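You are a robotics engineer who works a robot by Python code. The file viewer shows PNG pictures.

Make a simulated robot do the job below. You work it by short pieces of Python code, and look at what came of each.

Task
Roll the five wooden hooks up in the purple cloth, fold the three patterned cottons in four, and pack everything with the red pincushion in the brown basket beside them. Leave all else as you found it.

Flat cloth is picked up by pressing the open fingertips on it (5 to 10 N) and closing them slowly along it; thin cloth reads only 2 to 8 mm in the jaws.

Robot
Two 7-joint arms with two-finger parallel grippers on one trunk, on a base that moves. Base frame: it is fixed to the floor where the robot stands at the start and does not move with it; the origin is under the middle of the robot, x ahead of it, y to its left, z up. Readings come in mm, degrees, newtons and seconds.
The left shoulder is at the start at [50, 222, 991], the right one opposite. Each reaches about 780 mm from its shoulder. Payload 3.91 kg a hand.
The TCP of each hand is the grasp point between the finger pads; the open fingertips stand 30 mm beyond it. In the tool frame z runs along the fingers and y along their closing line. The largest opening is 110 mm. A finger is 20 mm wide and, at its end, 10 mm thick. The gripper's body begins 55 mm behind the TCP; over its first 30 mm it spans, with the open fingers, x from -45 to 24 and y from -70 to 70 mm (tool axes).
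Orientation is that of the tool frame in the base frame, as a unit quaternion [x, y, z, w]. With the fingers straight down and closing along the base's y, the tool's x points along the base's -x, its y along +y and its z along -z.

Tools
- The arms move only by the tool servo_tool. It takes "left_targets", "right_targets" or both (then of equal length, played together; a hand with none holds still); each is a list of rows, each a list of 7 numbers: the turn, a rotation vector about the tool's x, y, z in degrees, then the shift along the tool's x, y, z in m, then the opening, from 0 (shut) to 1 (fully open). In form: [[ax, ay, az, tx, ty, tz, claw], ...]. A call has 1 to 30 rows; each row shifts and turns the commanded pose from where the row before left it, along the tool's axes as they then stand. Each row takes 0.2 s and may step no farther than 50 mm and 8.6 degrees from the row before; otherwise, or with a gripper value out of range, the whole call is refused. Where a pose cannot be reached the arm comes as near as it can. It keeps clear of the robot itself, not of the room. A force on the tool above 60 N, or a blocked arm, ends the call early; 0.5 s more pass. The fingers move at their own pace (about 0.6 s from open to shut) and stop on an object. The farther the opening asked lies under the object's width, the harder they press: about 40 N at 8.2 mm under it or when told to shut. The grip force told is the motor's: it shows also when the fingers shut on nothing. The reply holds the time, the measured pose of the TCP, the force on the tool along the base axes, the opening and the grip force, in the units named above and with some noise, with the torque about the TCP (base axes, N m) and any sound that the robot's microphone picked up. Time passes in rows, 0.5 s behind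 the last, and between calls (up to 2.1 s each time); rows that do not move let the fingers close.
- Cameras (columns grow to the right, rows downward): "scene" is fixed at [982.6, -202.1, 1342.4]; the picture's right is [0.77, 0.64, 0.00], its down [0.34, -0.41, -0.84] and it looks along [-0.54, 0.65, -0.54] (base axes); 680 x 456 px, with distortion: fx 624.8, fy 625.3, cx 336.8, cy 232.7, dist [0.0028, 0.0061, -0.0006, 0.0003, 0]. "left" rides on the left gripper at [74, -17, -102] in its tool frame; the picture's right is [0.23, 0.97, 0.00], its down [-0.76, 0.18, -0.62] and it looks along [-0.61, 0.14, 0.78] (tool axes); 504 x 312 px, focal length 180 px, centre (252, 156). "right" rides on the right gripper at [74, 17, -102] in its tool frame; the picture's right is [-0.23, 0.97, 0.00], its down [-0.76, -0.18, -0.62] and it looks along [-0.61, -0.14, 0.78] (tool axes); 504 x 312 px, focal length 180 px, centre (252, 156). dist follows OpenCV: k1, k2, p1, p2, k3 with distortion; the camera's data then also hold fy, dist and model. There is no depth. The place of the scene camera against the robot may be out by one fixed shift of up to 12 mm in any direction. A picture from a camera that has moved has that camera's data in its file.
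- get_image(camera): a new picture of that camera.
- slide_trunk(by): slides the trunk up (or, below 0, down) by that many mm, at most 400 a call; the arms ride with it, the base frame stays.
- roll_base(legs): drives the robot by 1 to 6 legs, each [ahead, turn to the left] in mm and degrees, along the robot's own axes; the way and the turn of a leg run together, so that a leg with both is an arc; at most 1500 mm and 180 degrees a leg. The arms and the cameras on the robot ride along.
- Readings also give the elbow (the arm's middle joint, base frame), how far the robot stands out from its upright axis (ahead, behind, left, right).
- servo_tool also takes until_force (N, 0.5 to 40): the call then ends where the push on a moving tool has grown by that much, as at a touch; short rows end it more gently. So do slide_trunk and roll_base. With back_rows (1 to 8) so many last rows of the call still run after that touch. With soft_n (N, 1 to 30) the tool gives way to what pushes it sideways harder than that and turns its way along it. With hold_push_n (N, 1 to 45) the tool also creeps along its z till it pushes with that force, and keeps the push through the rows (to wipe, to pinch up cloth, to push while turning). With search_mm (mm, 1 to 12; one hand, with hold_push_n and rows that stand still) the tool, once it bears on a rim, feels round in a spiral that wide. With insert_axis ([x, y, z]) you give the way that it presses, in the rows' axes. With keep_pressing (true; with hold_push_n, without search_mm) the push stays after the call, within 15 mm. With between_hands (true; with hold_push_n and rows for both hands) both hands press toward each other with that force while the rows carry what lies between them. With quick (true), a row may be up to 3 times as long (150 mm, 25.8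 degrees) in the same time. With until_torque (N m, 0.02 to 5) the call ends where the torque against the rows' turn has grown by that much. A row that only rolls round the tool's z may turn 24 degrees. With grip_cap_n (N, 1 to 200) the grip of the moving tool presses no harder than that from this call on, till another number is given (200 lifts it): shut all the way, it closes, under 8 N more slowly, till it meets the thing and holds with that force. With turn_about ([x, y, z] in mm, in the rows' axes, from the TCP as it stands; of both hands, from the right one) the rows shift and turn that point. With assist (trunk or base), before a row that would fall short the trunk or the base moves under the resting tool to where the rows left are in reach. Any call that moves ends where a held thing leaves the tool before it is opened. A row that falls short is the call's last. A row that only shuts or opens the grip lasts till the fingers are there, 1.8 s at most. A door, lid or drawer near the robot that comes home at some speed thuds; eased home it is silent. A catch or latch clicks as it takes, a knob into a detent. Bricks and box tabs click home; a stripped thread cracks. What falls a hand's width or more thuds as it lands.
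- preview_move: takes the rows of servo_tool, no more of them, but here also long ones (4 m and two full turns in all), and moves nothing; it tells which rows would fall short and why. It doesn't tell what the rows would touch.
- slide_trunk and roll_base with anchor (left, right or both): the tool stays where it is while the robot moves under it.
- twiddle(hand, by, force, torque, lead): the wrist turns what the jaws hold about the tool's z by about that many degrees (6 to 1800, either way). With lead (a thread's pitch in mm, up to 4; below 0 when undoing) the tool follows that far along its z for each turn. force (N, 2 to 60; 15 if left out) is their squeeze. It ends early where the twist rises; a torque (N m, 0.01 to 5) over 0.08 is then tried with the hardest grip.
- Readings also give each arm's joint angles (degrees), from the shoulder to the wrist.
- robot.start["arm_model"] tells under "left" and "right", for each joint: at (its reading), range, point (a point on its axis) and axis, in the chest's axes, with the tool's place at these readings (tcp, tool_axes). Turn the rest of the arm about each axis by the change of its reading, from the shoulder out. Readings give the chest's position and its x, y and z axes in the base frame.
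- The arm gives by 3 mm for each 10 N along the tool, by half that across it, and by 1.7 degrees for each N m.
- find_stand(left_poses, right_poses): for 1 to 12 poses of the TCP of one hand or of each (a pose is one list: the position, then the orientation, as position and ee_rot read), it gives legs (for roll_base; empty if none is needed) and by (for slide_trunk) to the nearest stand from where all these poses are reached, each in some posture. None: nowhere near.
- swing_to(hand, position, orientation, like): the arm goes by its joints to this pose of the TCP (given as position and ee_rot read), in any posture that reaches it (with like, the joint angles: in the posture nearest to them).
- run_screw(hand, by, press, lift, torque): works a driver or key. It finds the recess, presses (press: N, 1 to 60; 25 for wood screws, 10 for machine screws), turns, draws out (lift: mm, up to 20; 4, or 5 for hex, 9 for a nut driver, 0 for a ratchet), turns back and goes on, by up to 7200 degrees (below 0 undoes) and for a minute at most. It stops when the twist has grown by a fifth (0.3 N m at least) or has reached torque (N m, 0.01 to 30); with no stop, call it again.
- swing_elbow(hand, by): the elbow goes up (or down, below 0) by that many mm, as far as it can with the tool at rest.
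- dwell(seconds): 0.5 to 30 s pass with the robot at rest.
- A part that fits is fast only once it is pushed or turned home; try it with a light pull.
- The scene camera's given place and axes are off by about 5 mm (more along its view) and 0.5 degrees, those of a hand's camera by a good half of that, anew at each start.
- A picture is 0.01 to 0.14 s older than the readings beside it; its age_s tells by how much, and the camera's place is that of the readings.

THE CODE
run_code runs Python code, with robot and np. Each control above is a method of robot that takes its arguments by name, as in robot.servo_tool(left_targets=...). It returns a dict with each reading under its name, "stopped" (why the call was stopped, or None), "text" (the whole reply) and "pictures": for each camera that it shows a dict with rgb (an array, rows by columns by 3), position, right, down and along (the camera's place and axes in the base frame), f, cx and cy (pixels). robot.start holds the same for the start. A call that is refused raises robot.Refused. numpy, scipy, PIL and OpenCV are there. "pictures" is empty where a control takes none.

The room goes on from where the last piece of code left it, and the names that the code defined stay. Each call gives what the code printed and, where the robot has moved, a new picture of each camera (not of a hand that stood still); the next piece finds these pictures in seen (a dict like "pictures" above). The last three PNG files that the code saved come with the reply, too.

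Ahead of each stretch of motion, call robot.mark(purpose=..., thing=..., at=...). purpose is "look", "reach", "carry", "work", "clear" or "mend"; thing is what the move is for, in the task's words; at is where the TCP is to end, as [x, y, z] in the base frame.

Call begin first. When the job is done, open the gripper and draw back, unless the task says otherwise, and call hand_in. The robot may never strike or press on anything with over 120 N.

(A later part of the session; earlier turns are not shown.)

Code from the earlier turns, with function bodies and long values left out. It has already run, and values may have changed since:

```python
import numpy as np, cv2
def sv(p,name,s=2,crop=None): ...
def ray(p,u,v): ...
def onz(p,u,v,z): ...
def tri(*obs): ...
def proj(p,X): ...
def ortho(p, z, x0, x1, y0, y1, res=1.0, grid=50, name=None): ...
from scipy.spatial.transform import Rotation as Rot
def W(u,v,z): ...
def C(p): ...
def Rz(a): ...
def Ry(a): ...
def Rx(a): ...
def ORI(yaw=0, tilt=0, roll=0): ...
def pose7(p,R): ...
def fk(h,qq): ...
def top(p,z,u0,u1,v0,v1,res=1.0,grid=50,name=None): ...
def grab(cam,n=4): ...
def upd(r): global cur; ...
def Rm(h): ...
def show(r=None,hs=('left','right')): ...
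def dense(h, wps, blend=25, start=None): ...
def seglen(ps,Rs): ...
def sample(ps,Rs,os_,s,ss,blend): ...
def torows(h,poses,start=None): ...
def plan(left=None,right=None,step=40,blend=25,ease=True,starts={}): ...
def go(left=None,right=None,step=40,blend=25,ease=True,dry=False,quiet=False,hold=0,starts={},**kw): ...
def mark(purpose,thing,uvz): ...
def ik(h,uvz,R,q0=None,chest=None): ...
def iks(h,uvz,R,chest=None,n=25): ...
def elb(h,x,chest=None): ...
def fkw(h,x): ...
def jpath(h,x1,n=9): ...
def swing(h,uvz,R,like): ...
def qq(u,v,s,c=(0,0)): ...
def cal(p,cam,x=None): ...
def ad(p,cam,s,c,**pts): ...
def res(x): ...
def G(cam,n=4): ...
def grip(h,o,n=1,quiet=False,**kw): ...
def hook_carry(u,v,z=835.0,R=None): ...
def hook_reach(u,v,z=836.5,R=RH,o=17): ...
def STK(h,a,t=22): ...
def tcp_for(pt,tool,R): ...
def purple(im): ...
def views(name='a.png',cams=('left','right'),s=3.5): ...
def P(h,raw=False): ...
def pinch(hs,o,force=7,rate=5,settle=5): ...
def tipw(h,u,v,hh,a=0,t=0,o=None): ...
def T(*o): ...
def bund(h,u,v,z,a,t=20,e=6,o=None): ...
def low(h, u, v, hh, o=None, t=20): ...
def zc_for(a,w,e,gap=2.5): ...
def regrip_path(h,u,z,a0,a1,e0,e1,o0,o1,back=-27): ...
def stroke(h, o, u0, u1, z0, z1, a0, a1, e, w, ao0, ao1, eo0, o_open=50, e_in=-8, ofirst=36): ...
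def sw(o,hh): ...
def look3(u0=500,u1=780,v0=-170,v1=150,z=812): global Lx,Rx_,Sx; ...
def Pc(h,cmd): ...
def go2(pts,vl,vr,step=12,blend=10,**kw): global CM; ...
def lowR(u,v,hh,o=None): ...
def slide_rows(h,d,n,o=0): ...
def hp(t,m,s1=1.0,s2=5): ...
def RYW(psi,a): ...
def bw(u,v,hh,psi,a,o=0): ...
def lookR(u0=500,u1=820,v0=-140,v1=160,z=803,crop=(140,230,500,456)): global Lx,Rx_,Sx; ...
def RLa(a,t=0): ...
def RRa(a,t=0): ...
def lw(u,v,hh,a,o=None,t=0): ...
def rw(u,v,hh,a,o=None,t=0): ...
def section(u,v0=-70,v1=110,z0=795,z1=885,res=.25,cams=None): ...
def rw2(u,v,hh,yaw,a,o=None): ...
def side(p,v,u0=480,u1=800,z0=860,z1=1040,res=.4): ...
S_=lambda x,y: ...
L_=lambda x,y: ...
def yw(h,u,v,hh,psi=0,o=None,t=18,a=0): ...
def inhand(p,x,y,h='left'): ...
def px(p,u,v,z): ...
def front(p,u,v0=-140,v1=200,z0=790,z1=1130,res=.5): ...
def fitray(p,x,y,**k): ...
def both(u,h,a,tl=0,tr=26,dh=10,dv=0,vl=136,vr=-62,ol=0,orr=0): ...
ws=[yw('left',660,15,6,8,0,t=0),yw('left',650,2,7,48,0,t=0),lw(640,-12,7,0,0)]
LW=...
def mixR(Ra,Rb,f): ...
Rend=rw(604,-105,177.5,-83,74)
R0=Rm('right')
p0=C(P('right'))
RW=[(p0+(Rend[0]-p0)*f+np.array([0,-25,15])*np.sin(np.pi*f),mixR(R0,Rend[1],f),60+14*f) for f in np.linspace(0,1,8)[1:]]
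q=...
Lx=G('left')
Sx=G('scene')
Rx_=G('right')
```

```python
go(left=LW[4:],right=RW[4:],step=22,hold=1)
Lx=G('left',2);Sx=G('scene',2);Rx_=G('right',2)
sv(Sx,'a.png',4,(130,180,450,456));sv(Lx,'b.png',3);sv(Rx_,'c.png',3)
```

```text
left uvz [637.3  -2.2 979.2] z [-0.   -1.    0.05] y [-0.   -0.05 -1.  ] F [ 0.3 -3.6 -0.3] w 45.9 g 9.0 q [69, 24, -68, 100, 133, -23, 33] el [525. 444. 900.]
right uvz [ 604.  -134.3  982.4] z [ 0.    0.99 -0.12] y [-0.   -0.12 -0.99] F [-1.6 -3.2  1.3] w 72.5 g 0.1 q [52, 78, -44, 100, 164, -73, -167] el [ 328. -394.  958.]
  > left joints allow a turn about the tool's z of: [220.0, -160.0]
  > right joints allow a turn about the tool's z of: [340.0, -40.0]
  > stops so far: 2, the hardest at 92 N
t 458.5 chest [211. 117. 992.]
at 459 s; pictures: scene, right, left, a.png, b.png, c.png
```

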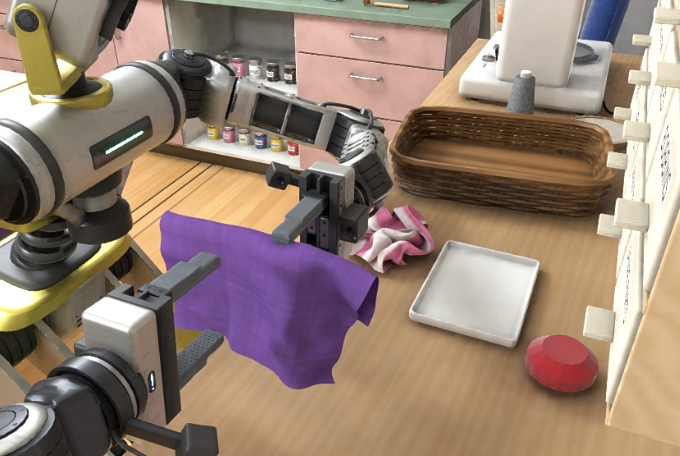

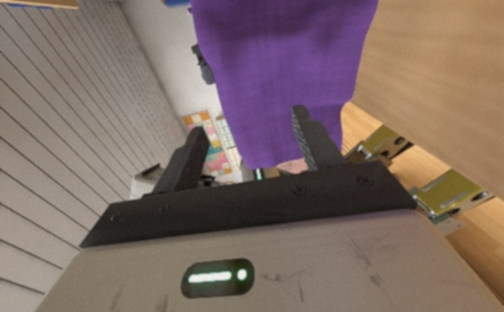

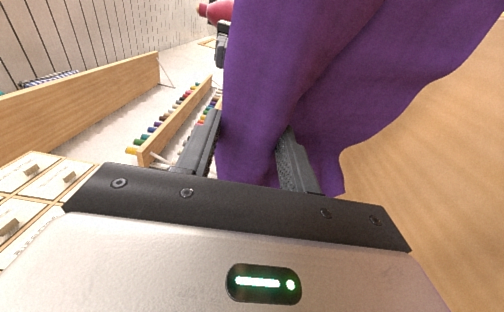

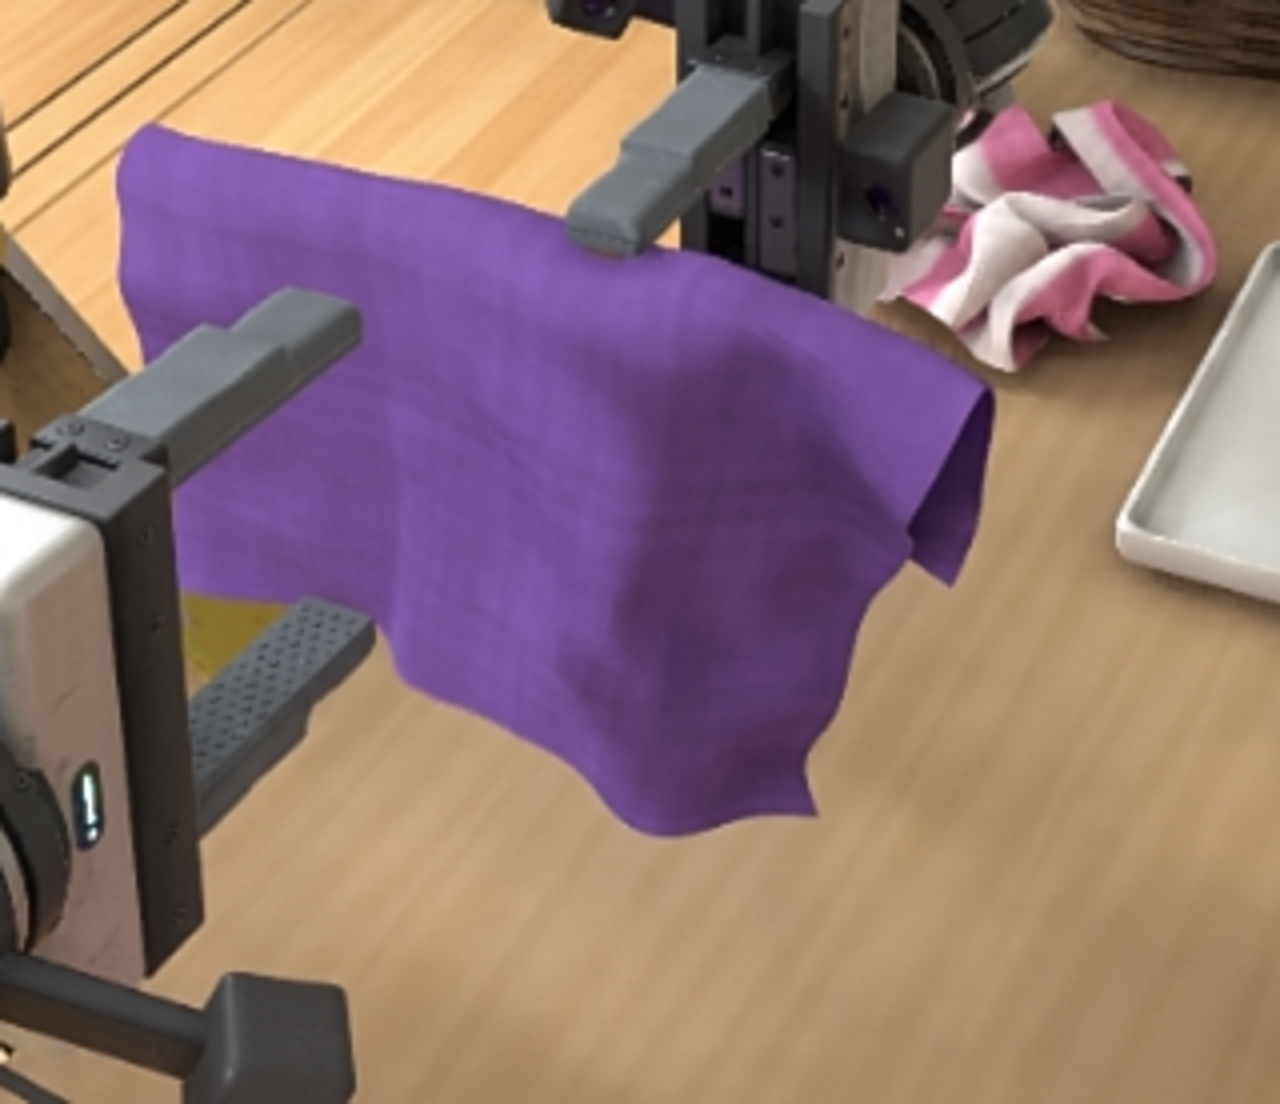

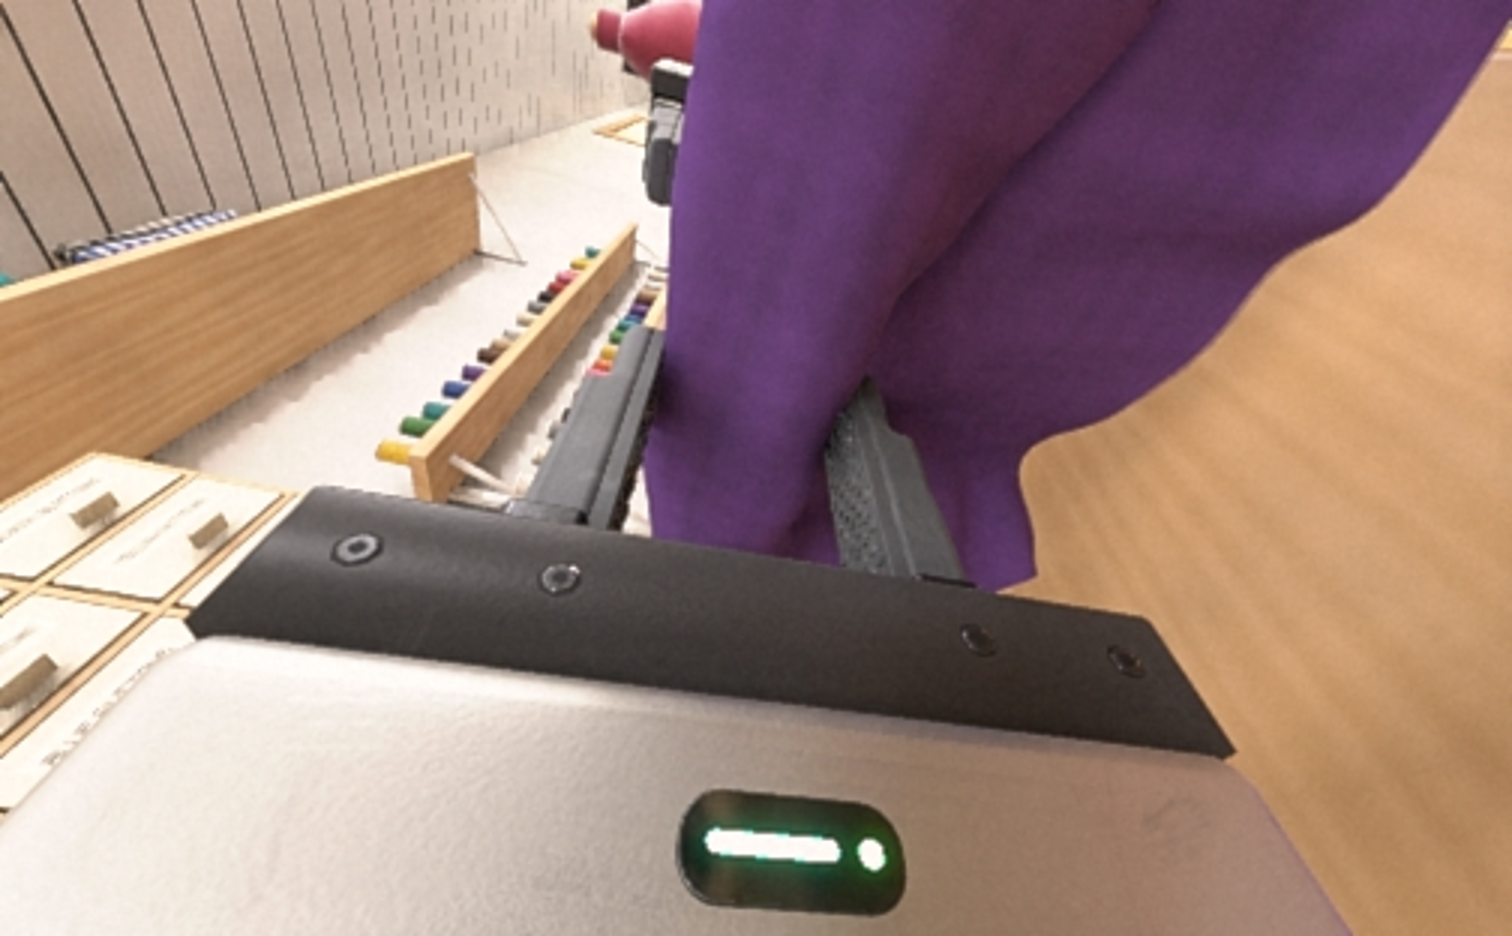

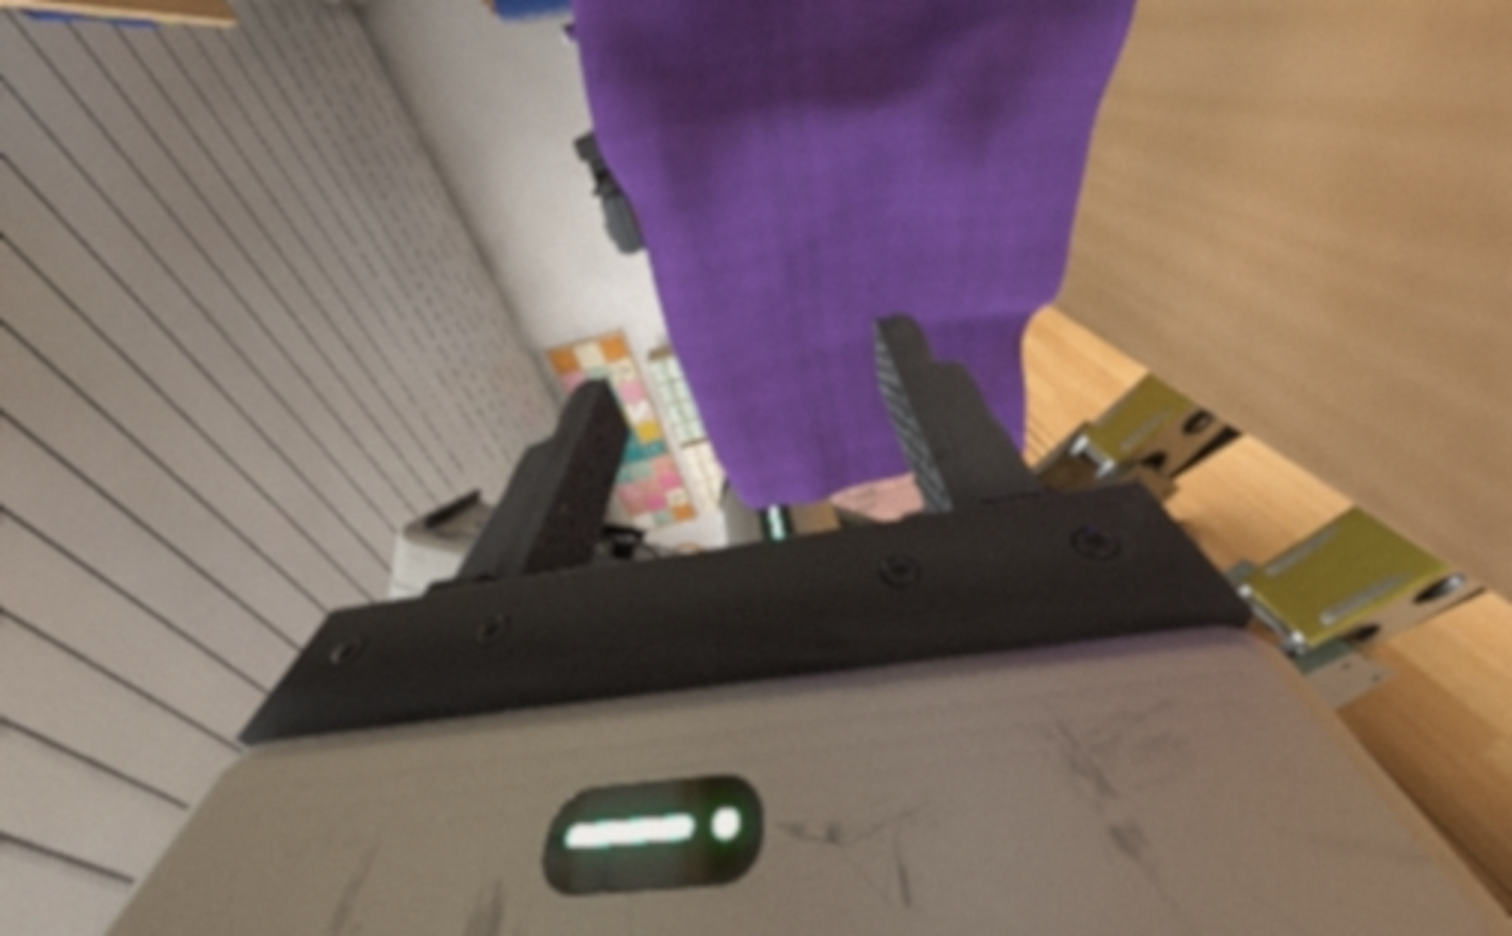

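```python
w=rw(603,2,176,-83,70)
mark('reach','wooden hooks in the purple cloth',w[0])
go(right=[rw(603,-45,181,-83,72),w],step=14,until_force=8,hold=1)
Lx=G('left',2);Sx=G('scene',2);Rx_=G('right',2)
sv(Sx,'a.png',4,(130,150,450,420));sv(Lx,'b.png',3);sv(Rx_,'c.png',3)
```

```text
right uvz [602.5 -28.3 980.7] z [-0.01  0.99 -0.12] y [-0.   -0.12 -0.99] F [-2.7 -2.1 -0.6] w 69.4 g 0.1 q [40, 56, -23, 112, 138, -64, -144] el [ 384. -350.  872.]
  > right joints allow a turn about the tool's z of: [330.0, -40.0]
  > stops so far: 2, the hardest at 92 N
t 463.8 chest [211. 117. 991.]
at 464 s; pictures: scene, right, a.png, b.png, c.png
```

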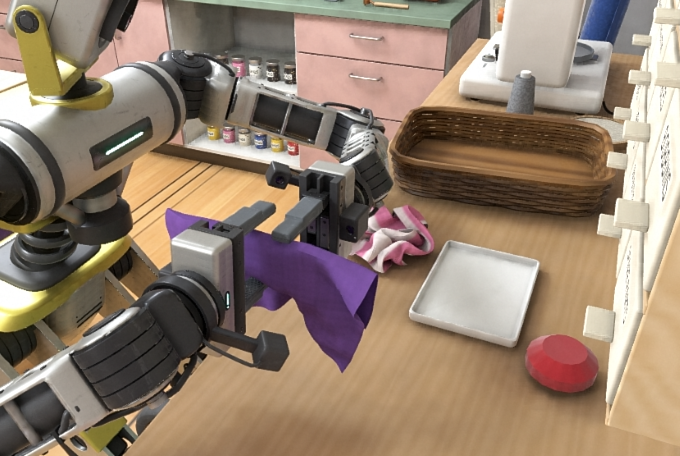

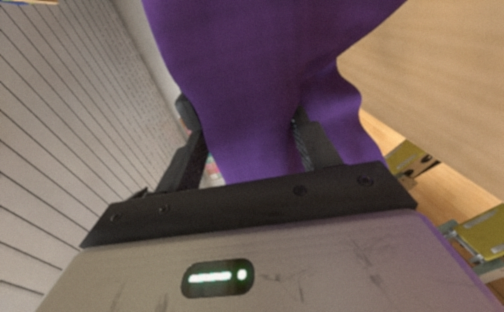

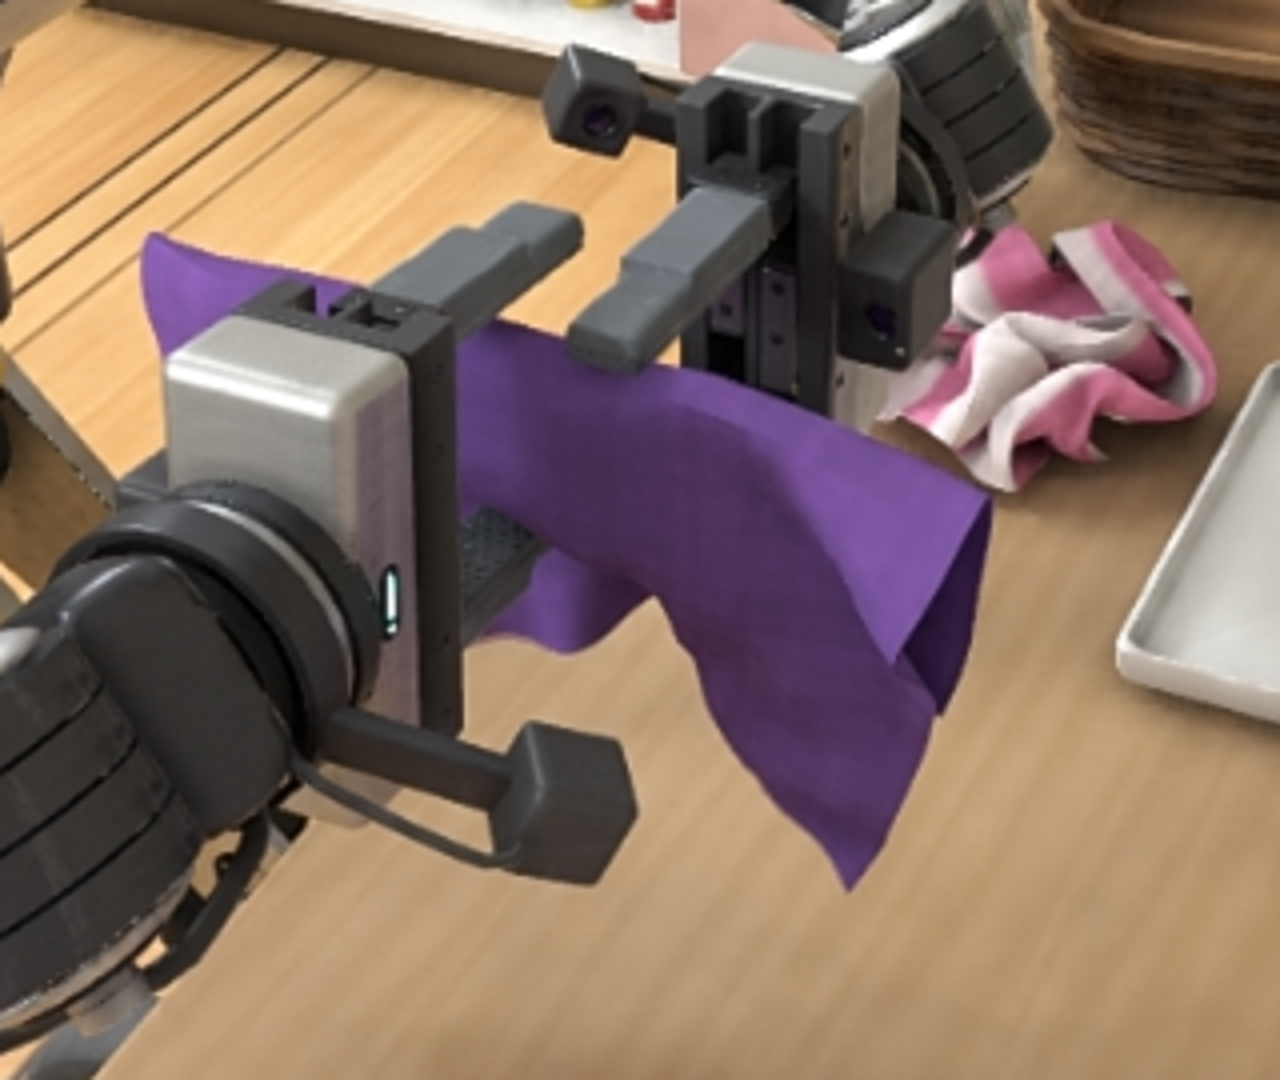

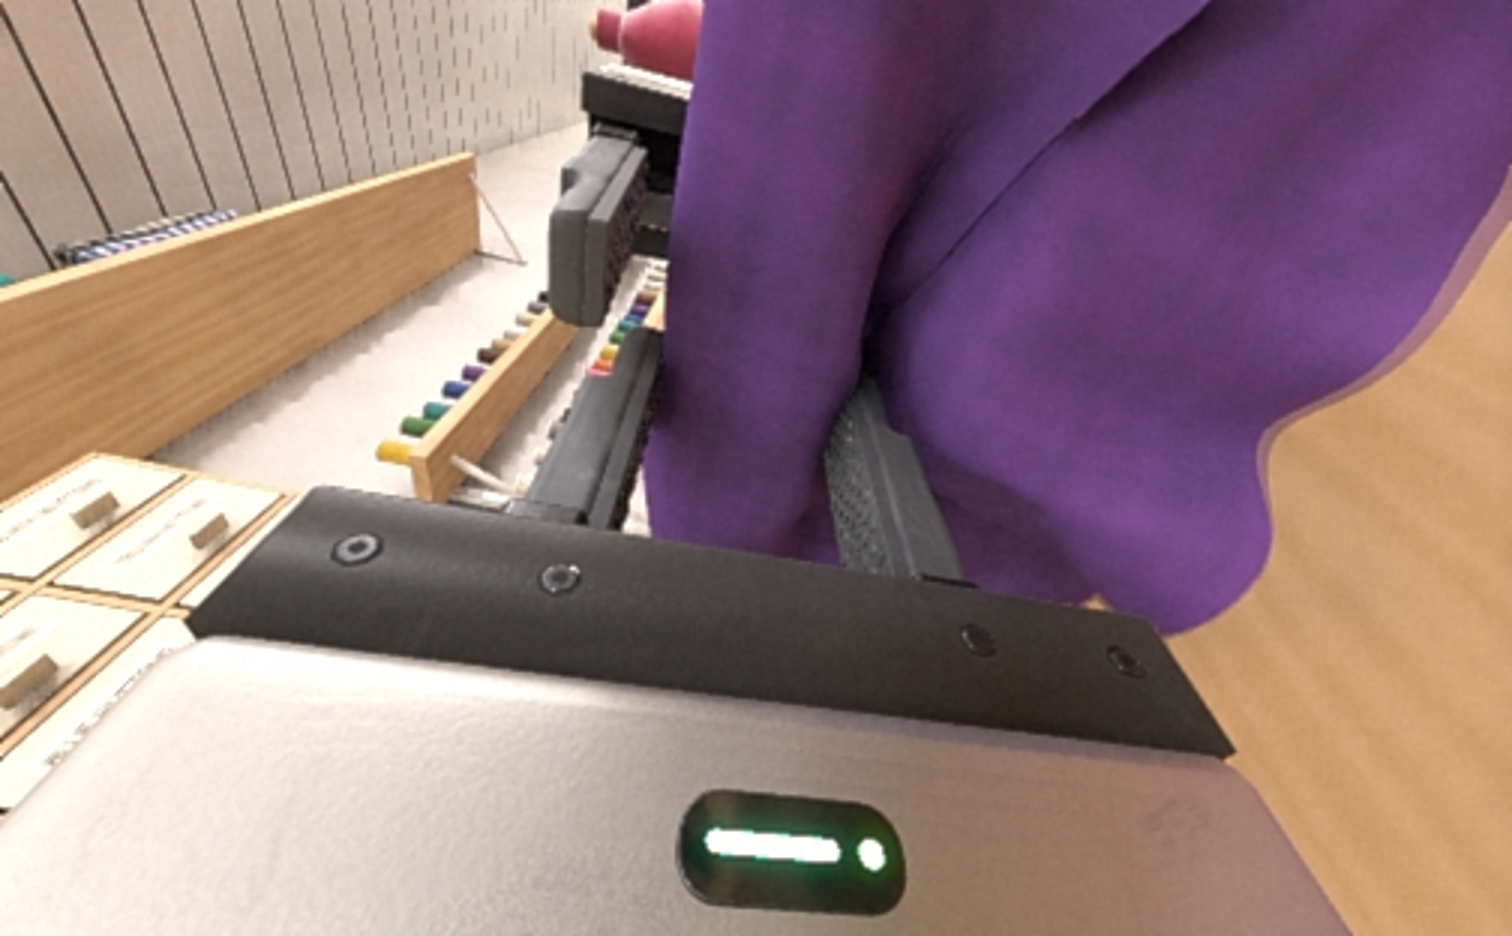

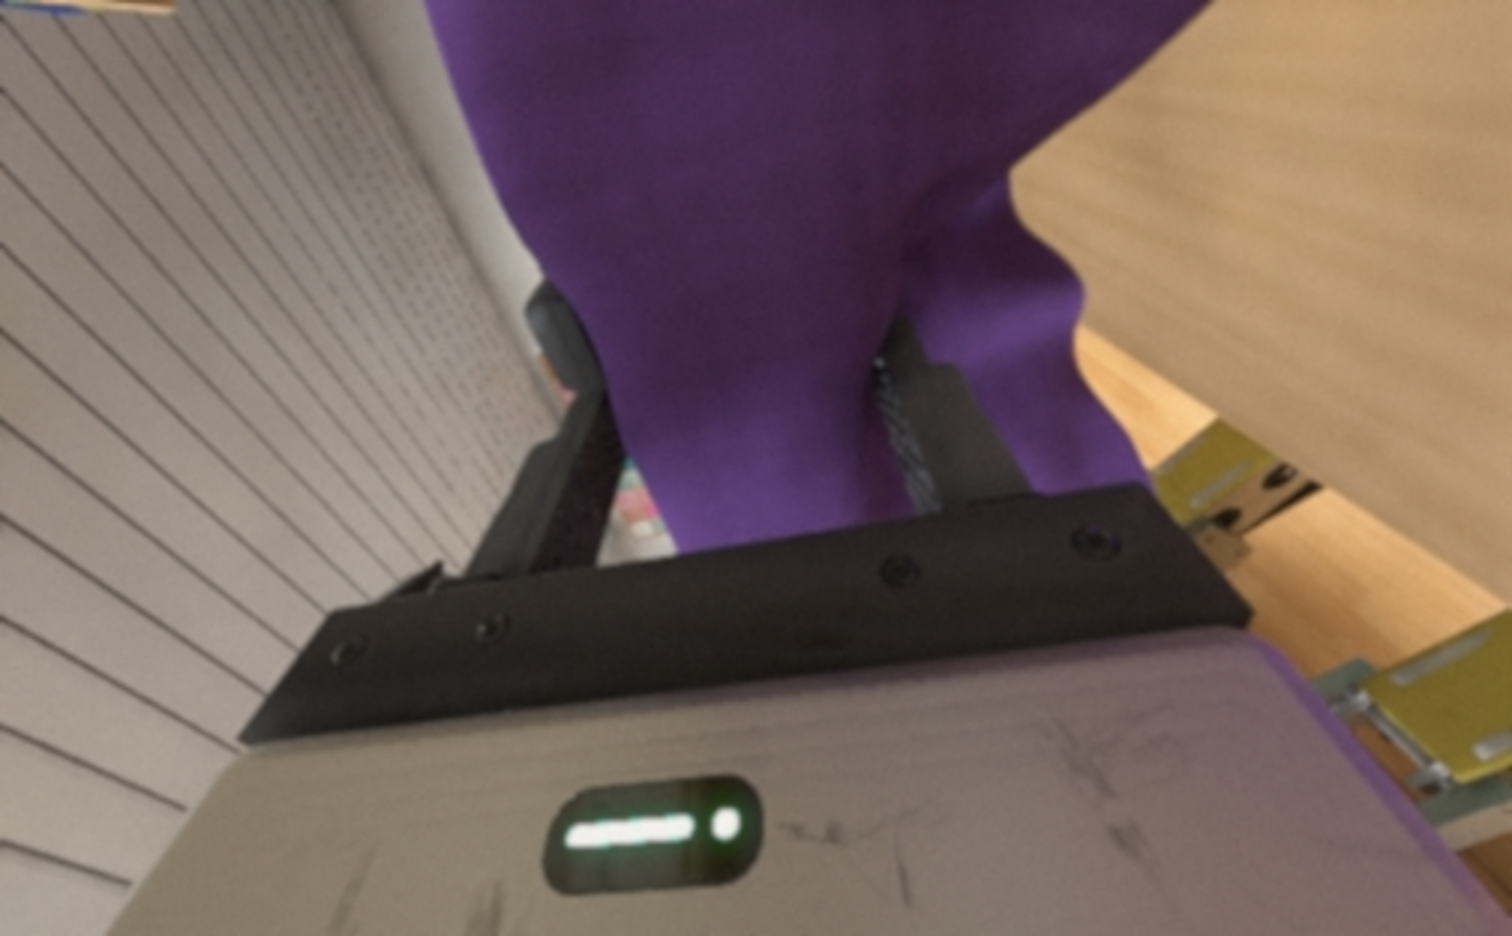

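```python
mark('work','wooden hooks in the purple cloth',rw(603,2,176,-83,0)[0])
grip('right',58,n=1,quiet=True)
grip('right',0,n=1,grip_cap_n=5)
Lx=G('left',1);Sx=G('scene',1)
sv(Sx,'a.png',4,(130,150,450,420));sv(Lx,'b.png',3)
```

```text
right uvz [602.7 -28.7 980.2] z [-0.01  0.99 -0.12] y [-0.   -0.12 -0.99] F [-2.6 -1.9 -0.6] w 45.9 g 5.3 q [40, 57, -23, 112, 138, -64, -144] el [ 384. -350.  873.]
  > right joints allow a turn about the tool's z of: [330.0, -40.0]
  > stops so far: 2, the hardest at 92 N
t 466.7 chest [211. 117. 991.]
at 467 s; pictures: scene, right, a.png, b.png
```

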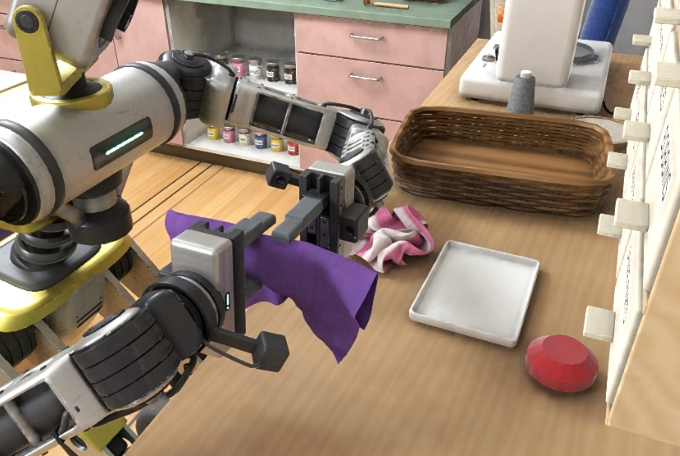

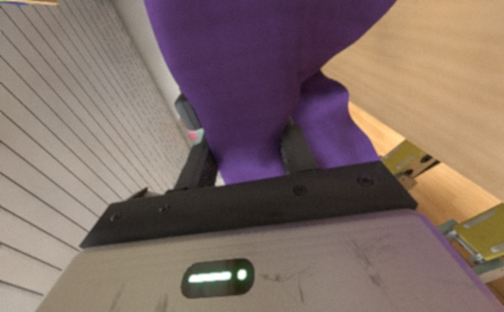

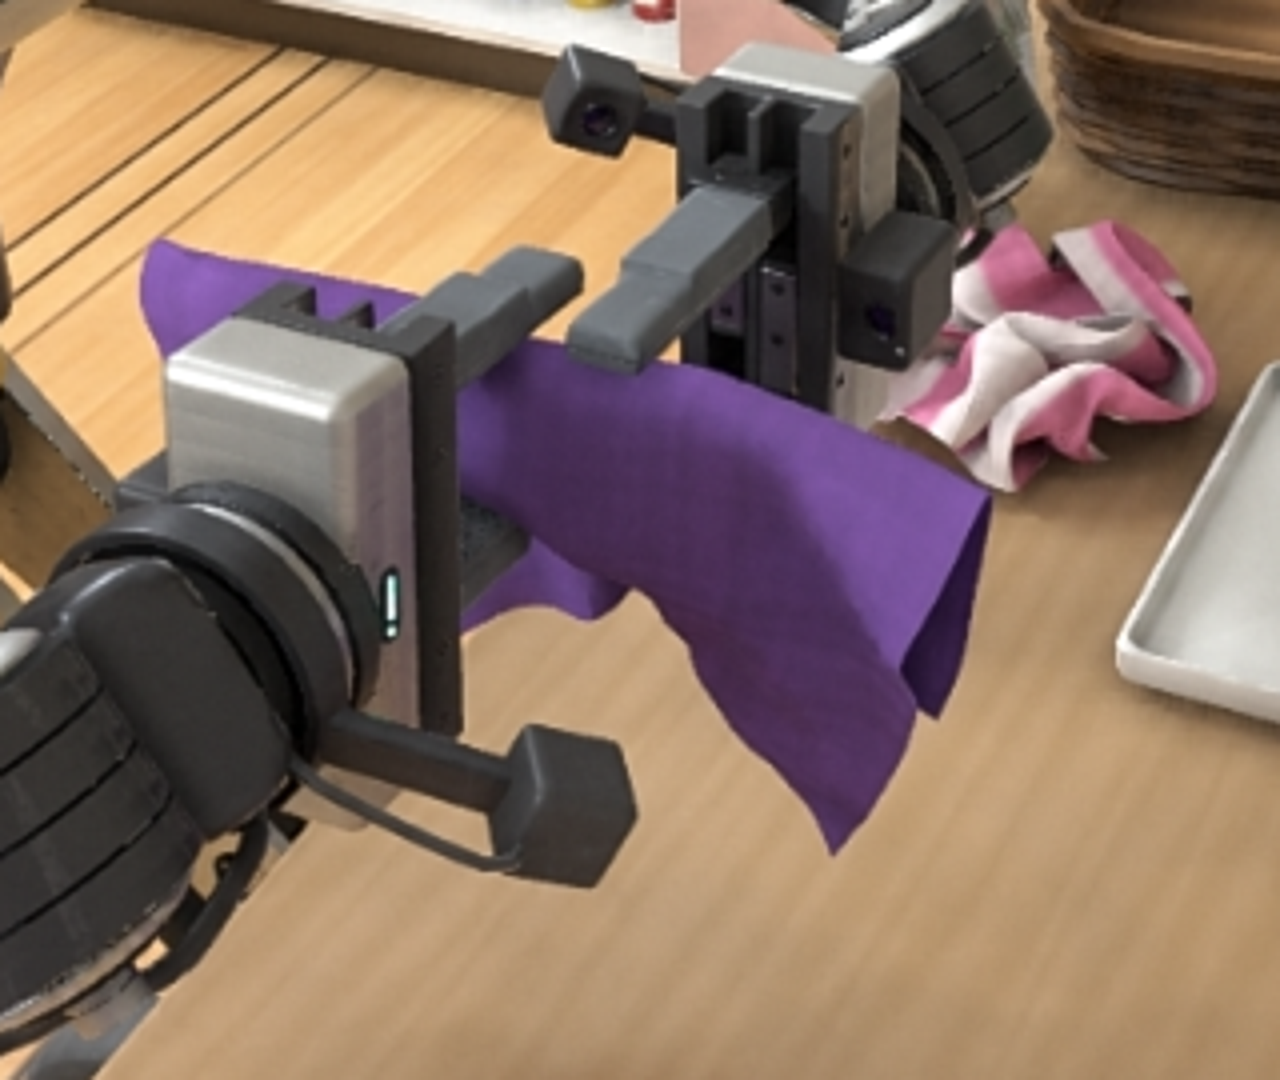

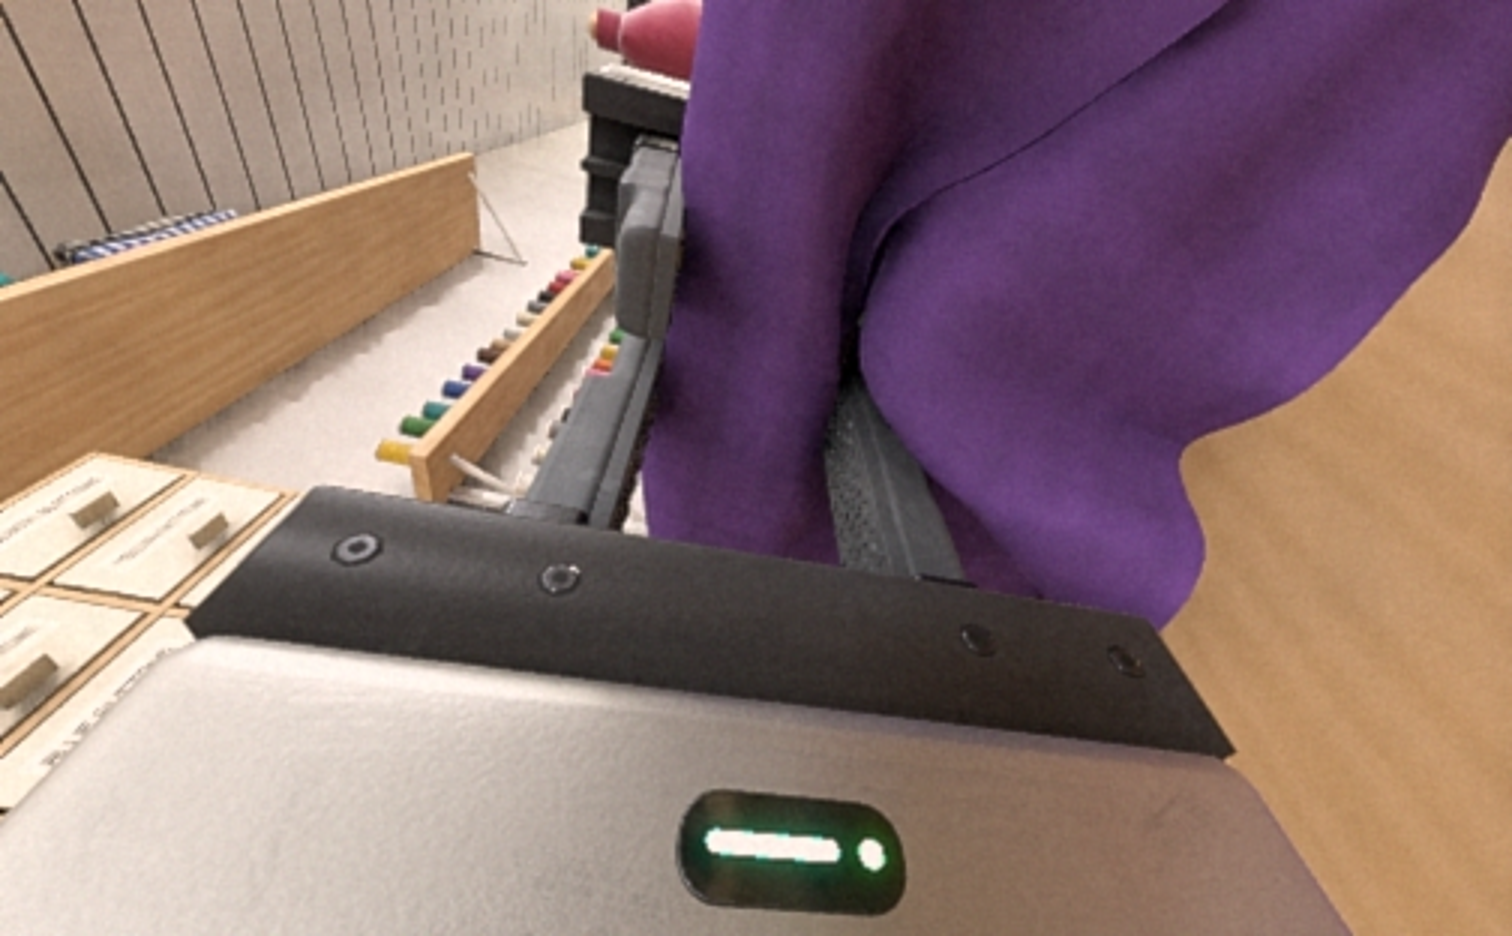

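```python
r=grip('left',53,n=3,quiet=True);show(r)
mark('clear','wooden hooks in the purple cloth',lw(637,90,182,90)[0])
go(left=[lw(637,5,178,93,56),lw(637,90,182,90,66)],step=20,quiet=True);show()
Lx=G('left',1);Sx=G('scene',1);Rx_=G('right',1)
sv(Sx,'a.png',4,(130,150,450,420));sv(Lx,'b.png',3)
```

```text
left uvz [637.6  -2.2 979.7] z [-0.   -1.    0.05] y [-0.   -0.05 -1.  ] F [ 0.1 -3.9  1.1] w 52.6 g 0.1 q [70, 24, -68, 100, 133, -23, 33] el [526. 444. 900.]
right uvz [602.8 -28.7 980. ] z [-0.01  0.99 -0.12] y [-0.   -0.12 -0.99] F [-2.7 -1.7 -0.3] w 46.2 g 5.6 q [40, 57, -23, 112, 138, -64, -144] el [ 384. -350.  872.]
  > left joints allow a turn about the tool's z of: [220.0, -160.0]
  > stops so far: 2, the hardest at 92 N
t 468.9 chest [211. 117. 991.]
STOPPED: stopped in row 4 (right hand): the held thing left the tool; the commanded pose is now the measured one
left uvz [636.8  47.5 978.1] z [-0.   -1.    0.05] y [-0.   -0.05 -1.  ] F [-0.4 -5.8  2.4] w 58.8 g 0.2 q [66, 32, -63, 105, 135, -28, 32] el [503. 481. 891.]
  > left joints allow a turn about the tool's z of: [220.0, -160.0]
  > stops so far: 2, the hardest at 92 N
  > stopped in row 4 (right hand): the held thing left the tool; the commanded pose is now the measured one
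t 469.9 chest [211. 117. 991.]
STOPPED: stopped in row 4 (right hand): the held thing left the tool; the commanded pose is now the measured one
left uvz [636.8  47.5 978.1] z [-0.   -1.    0.05] y [-0.   -0.05 -1.  ] F [-0.4 -5.8  2.4] w 58.8 g 0.2 q [66, 32, -63, 105, 135, -28, 32] el [503. 481. 891.]
right uvz [602.6 -28.  980.1] z [-0.01  0.99 -0.12] y [-0.   -0.12 -0.99] F [-2.6 -1.2 -0.8] w 38.9 g 0.0 q [40, 56, -23, 112, 138, -64, -144] el [ 384. -350.  872.]
  > left joints allow a turn about the tool's z of: [220.0, -160.0]
  > stops so far: 2, the hardest at 92 N
  > stopped in row 4 (right hand): the held thing left the tool; the commanded pose is now the measured one
t 469.9 chest [211. 117. 991.]
at 470 s; pictures: scene, right, left, a.png, b.png
```

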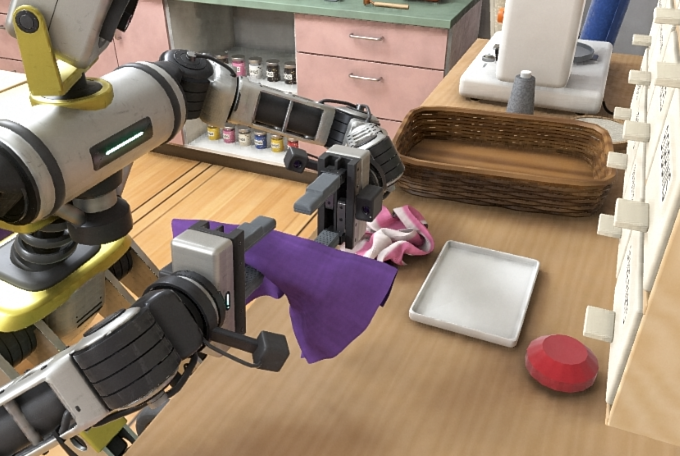

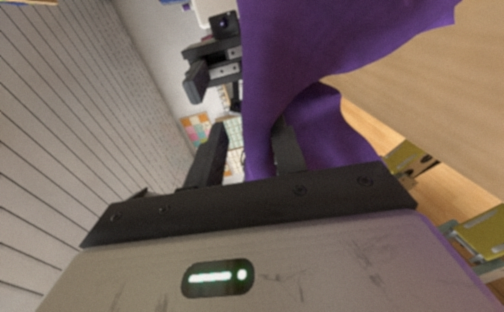

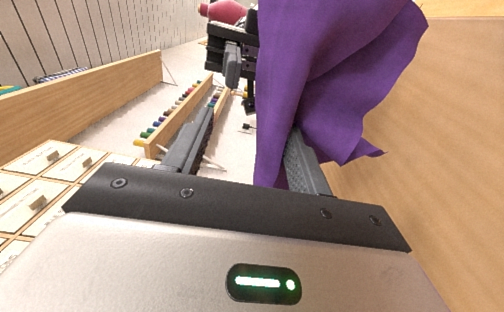

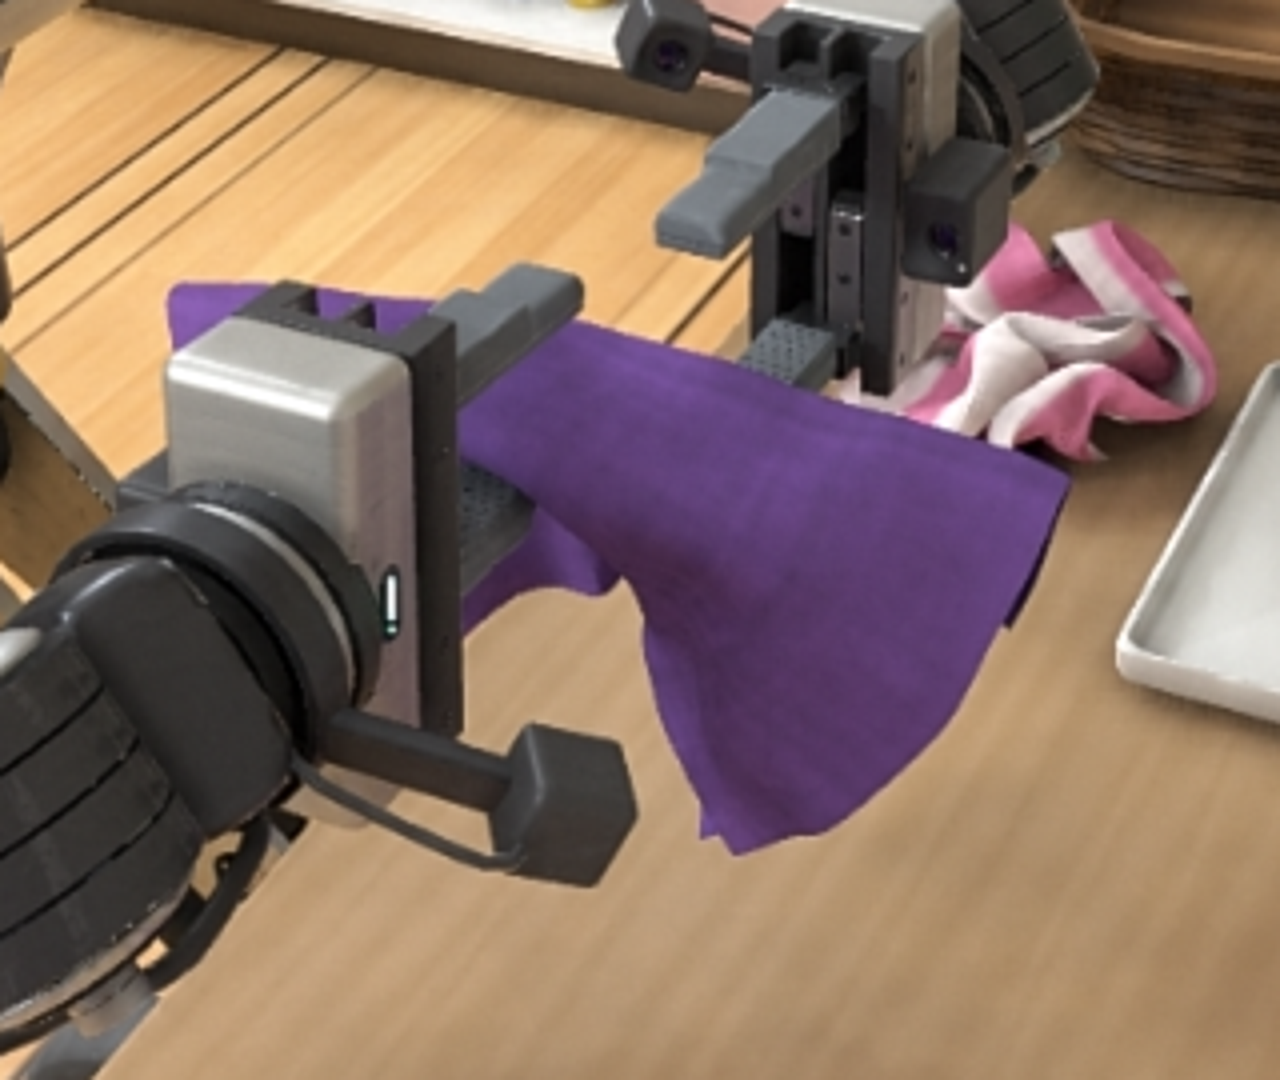

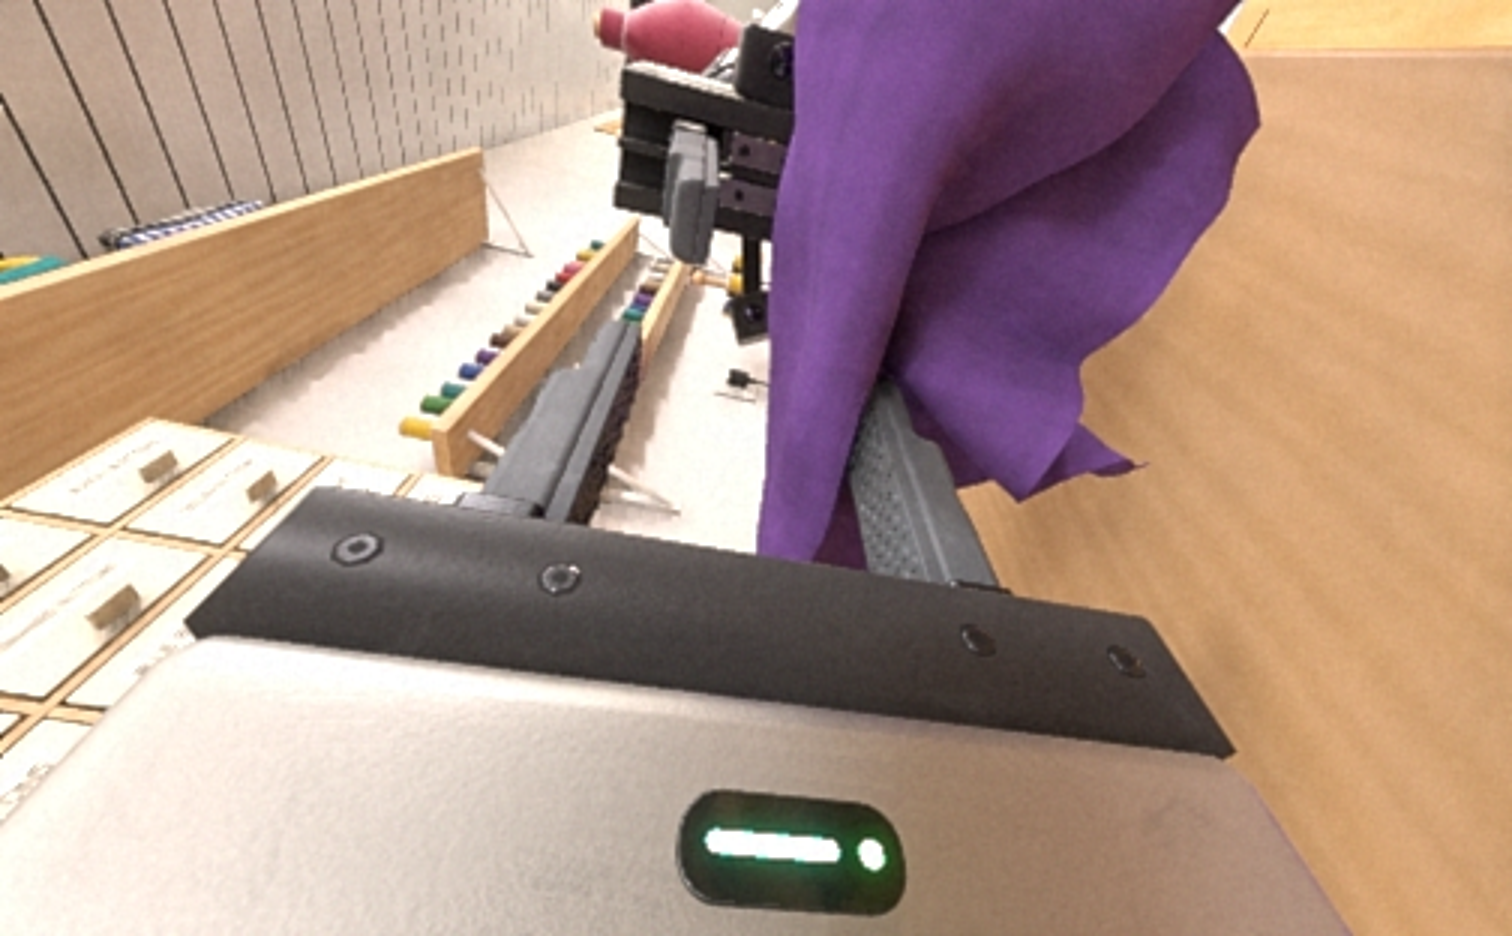

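```python
Lx=G('left',1);Sx=G('scene',1);Rx_=G('right',1)
sv(Sx,'a.png',4,(130,150,450,420));sv(Lx,'b.png',3);sv(Rx_,'c.png',3)
r=robot.get_image(camera='right');print(r['text'])
```

```text
taken
at 473 s; pictures: a.png, b.png, c.png
```

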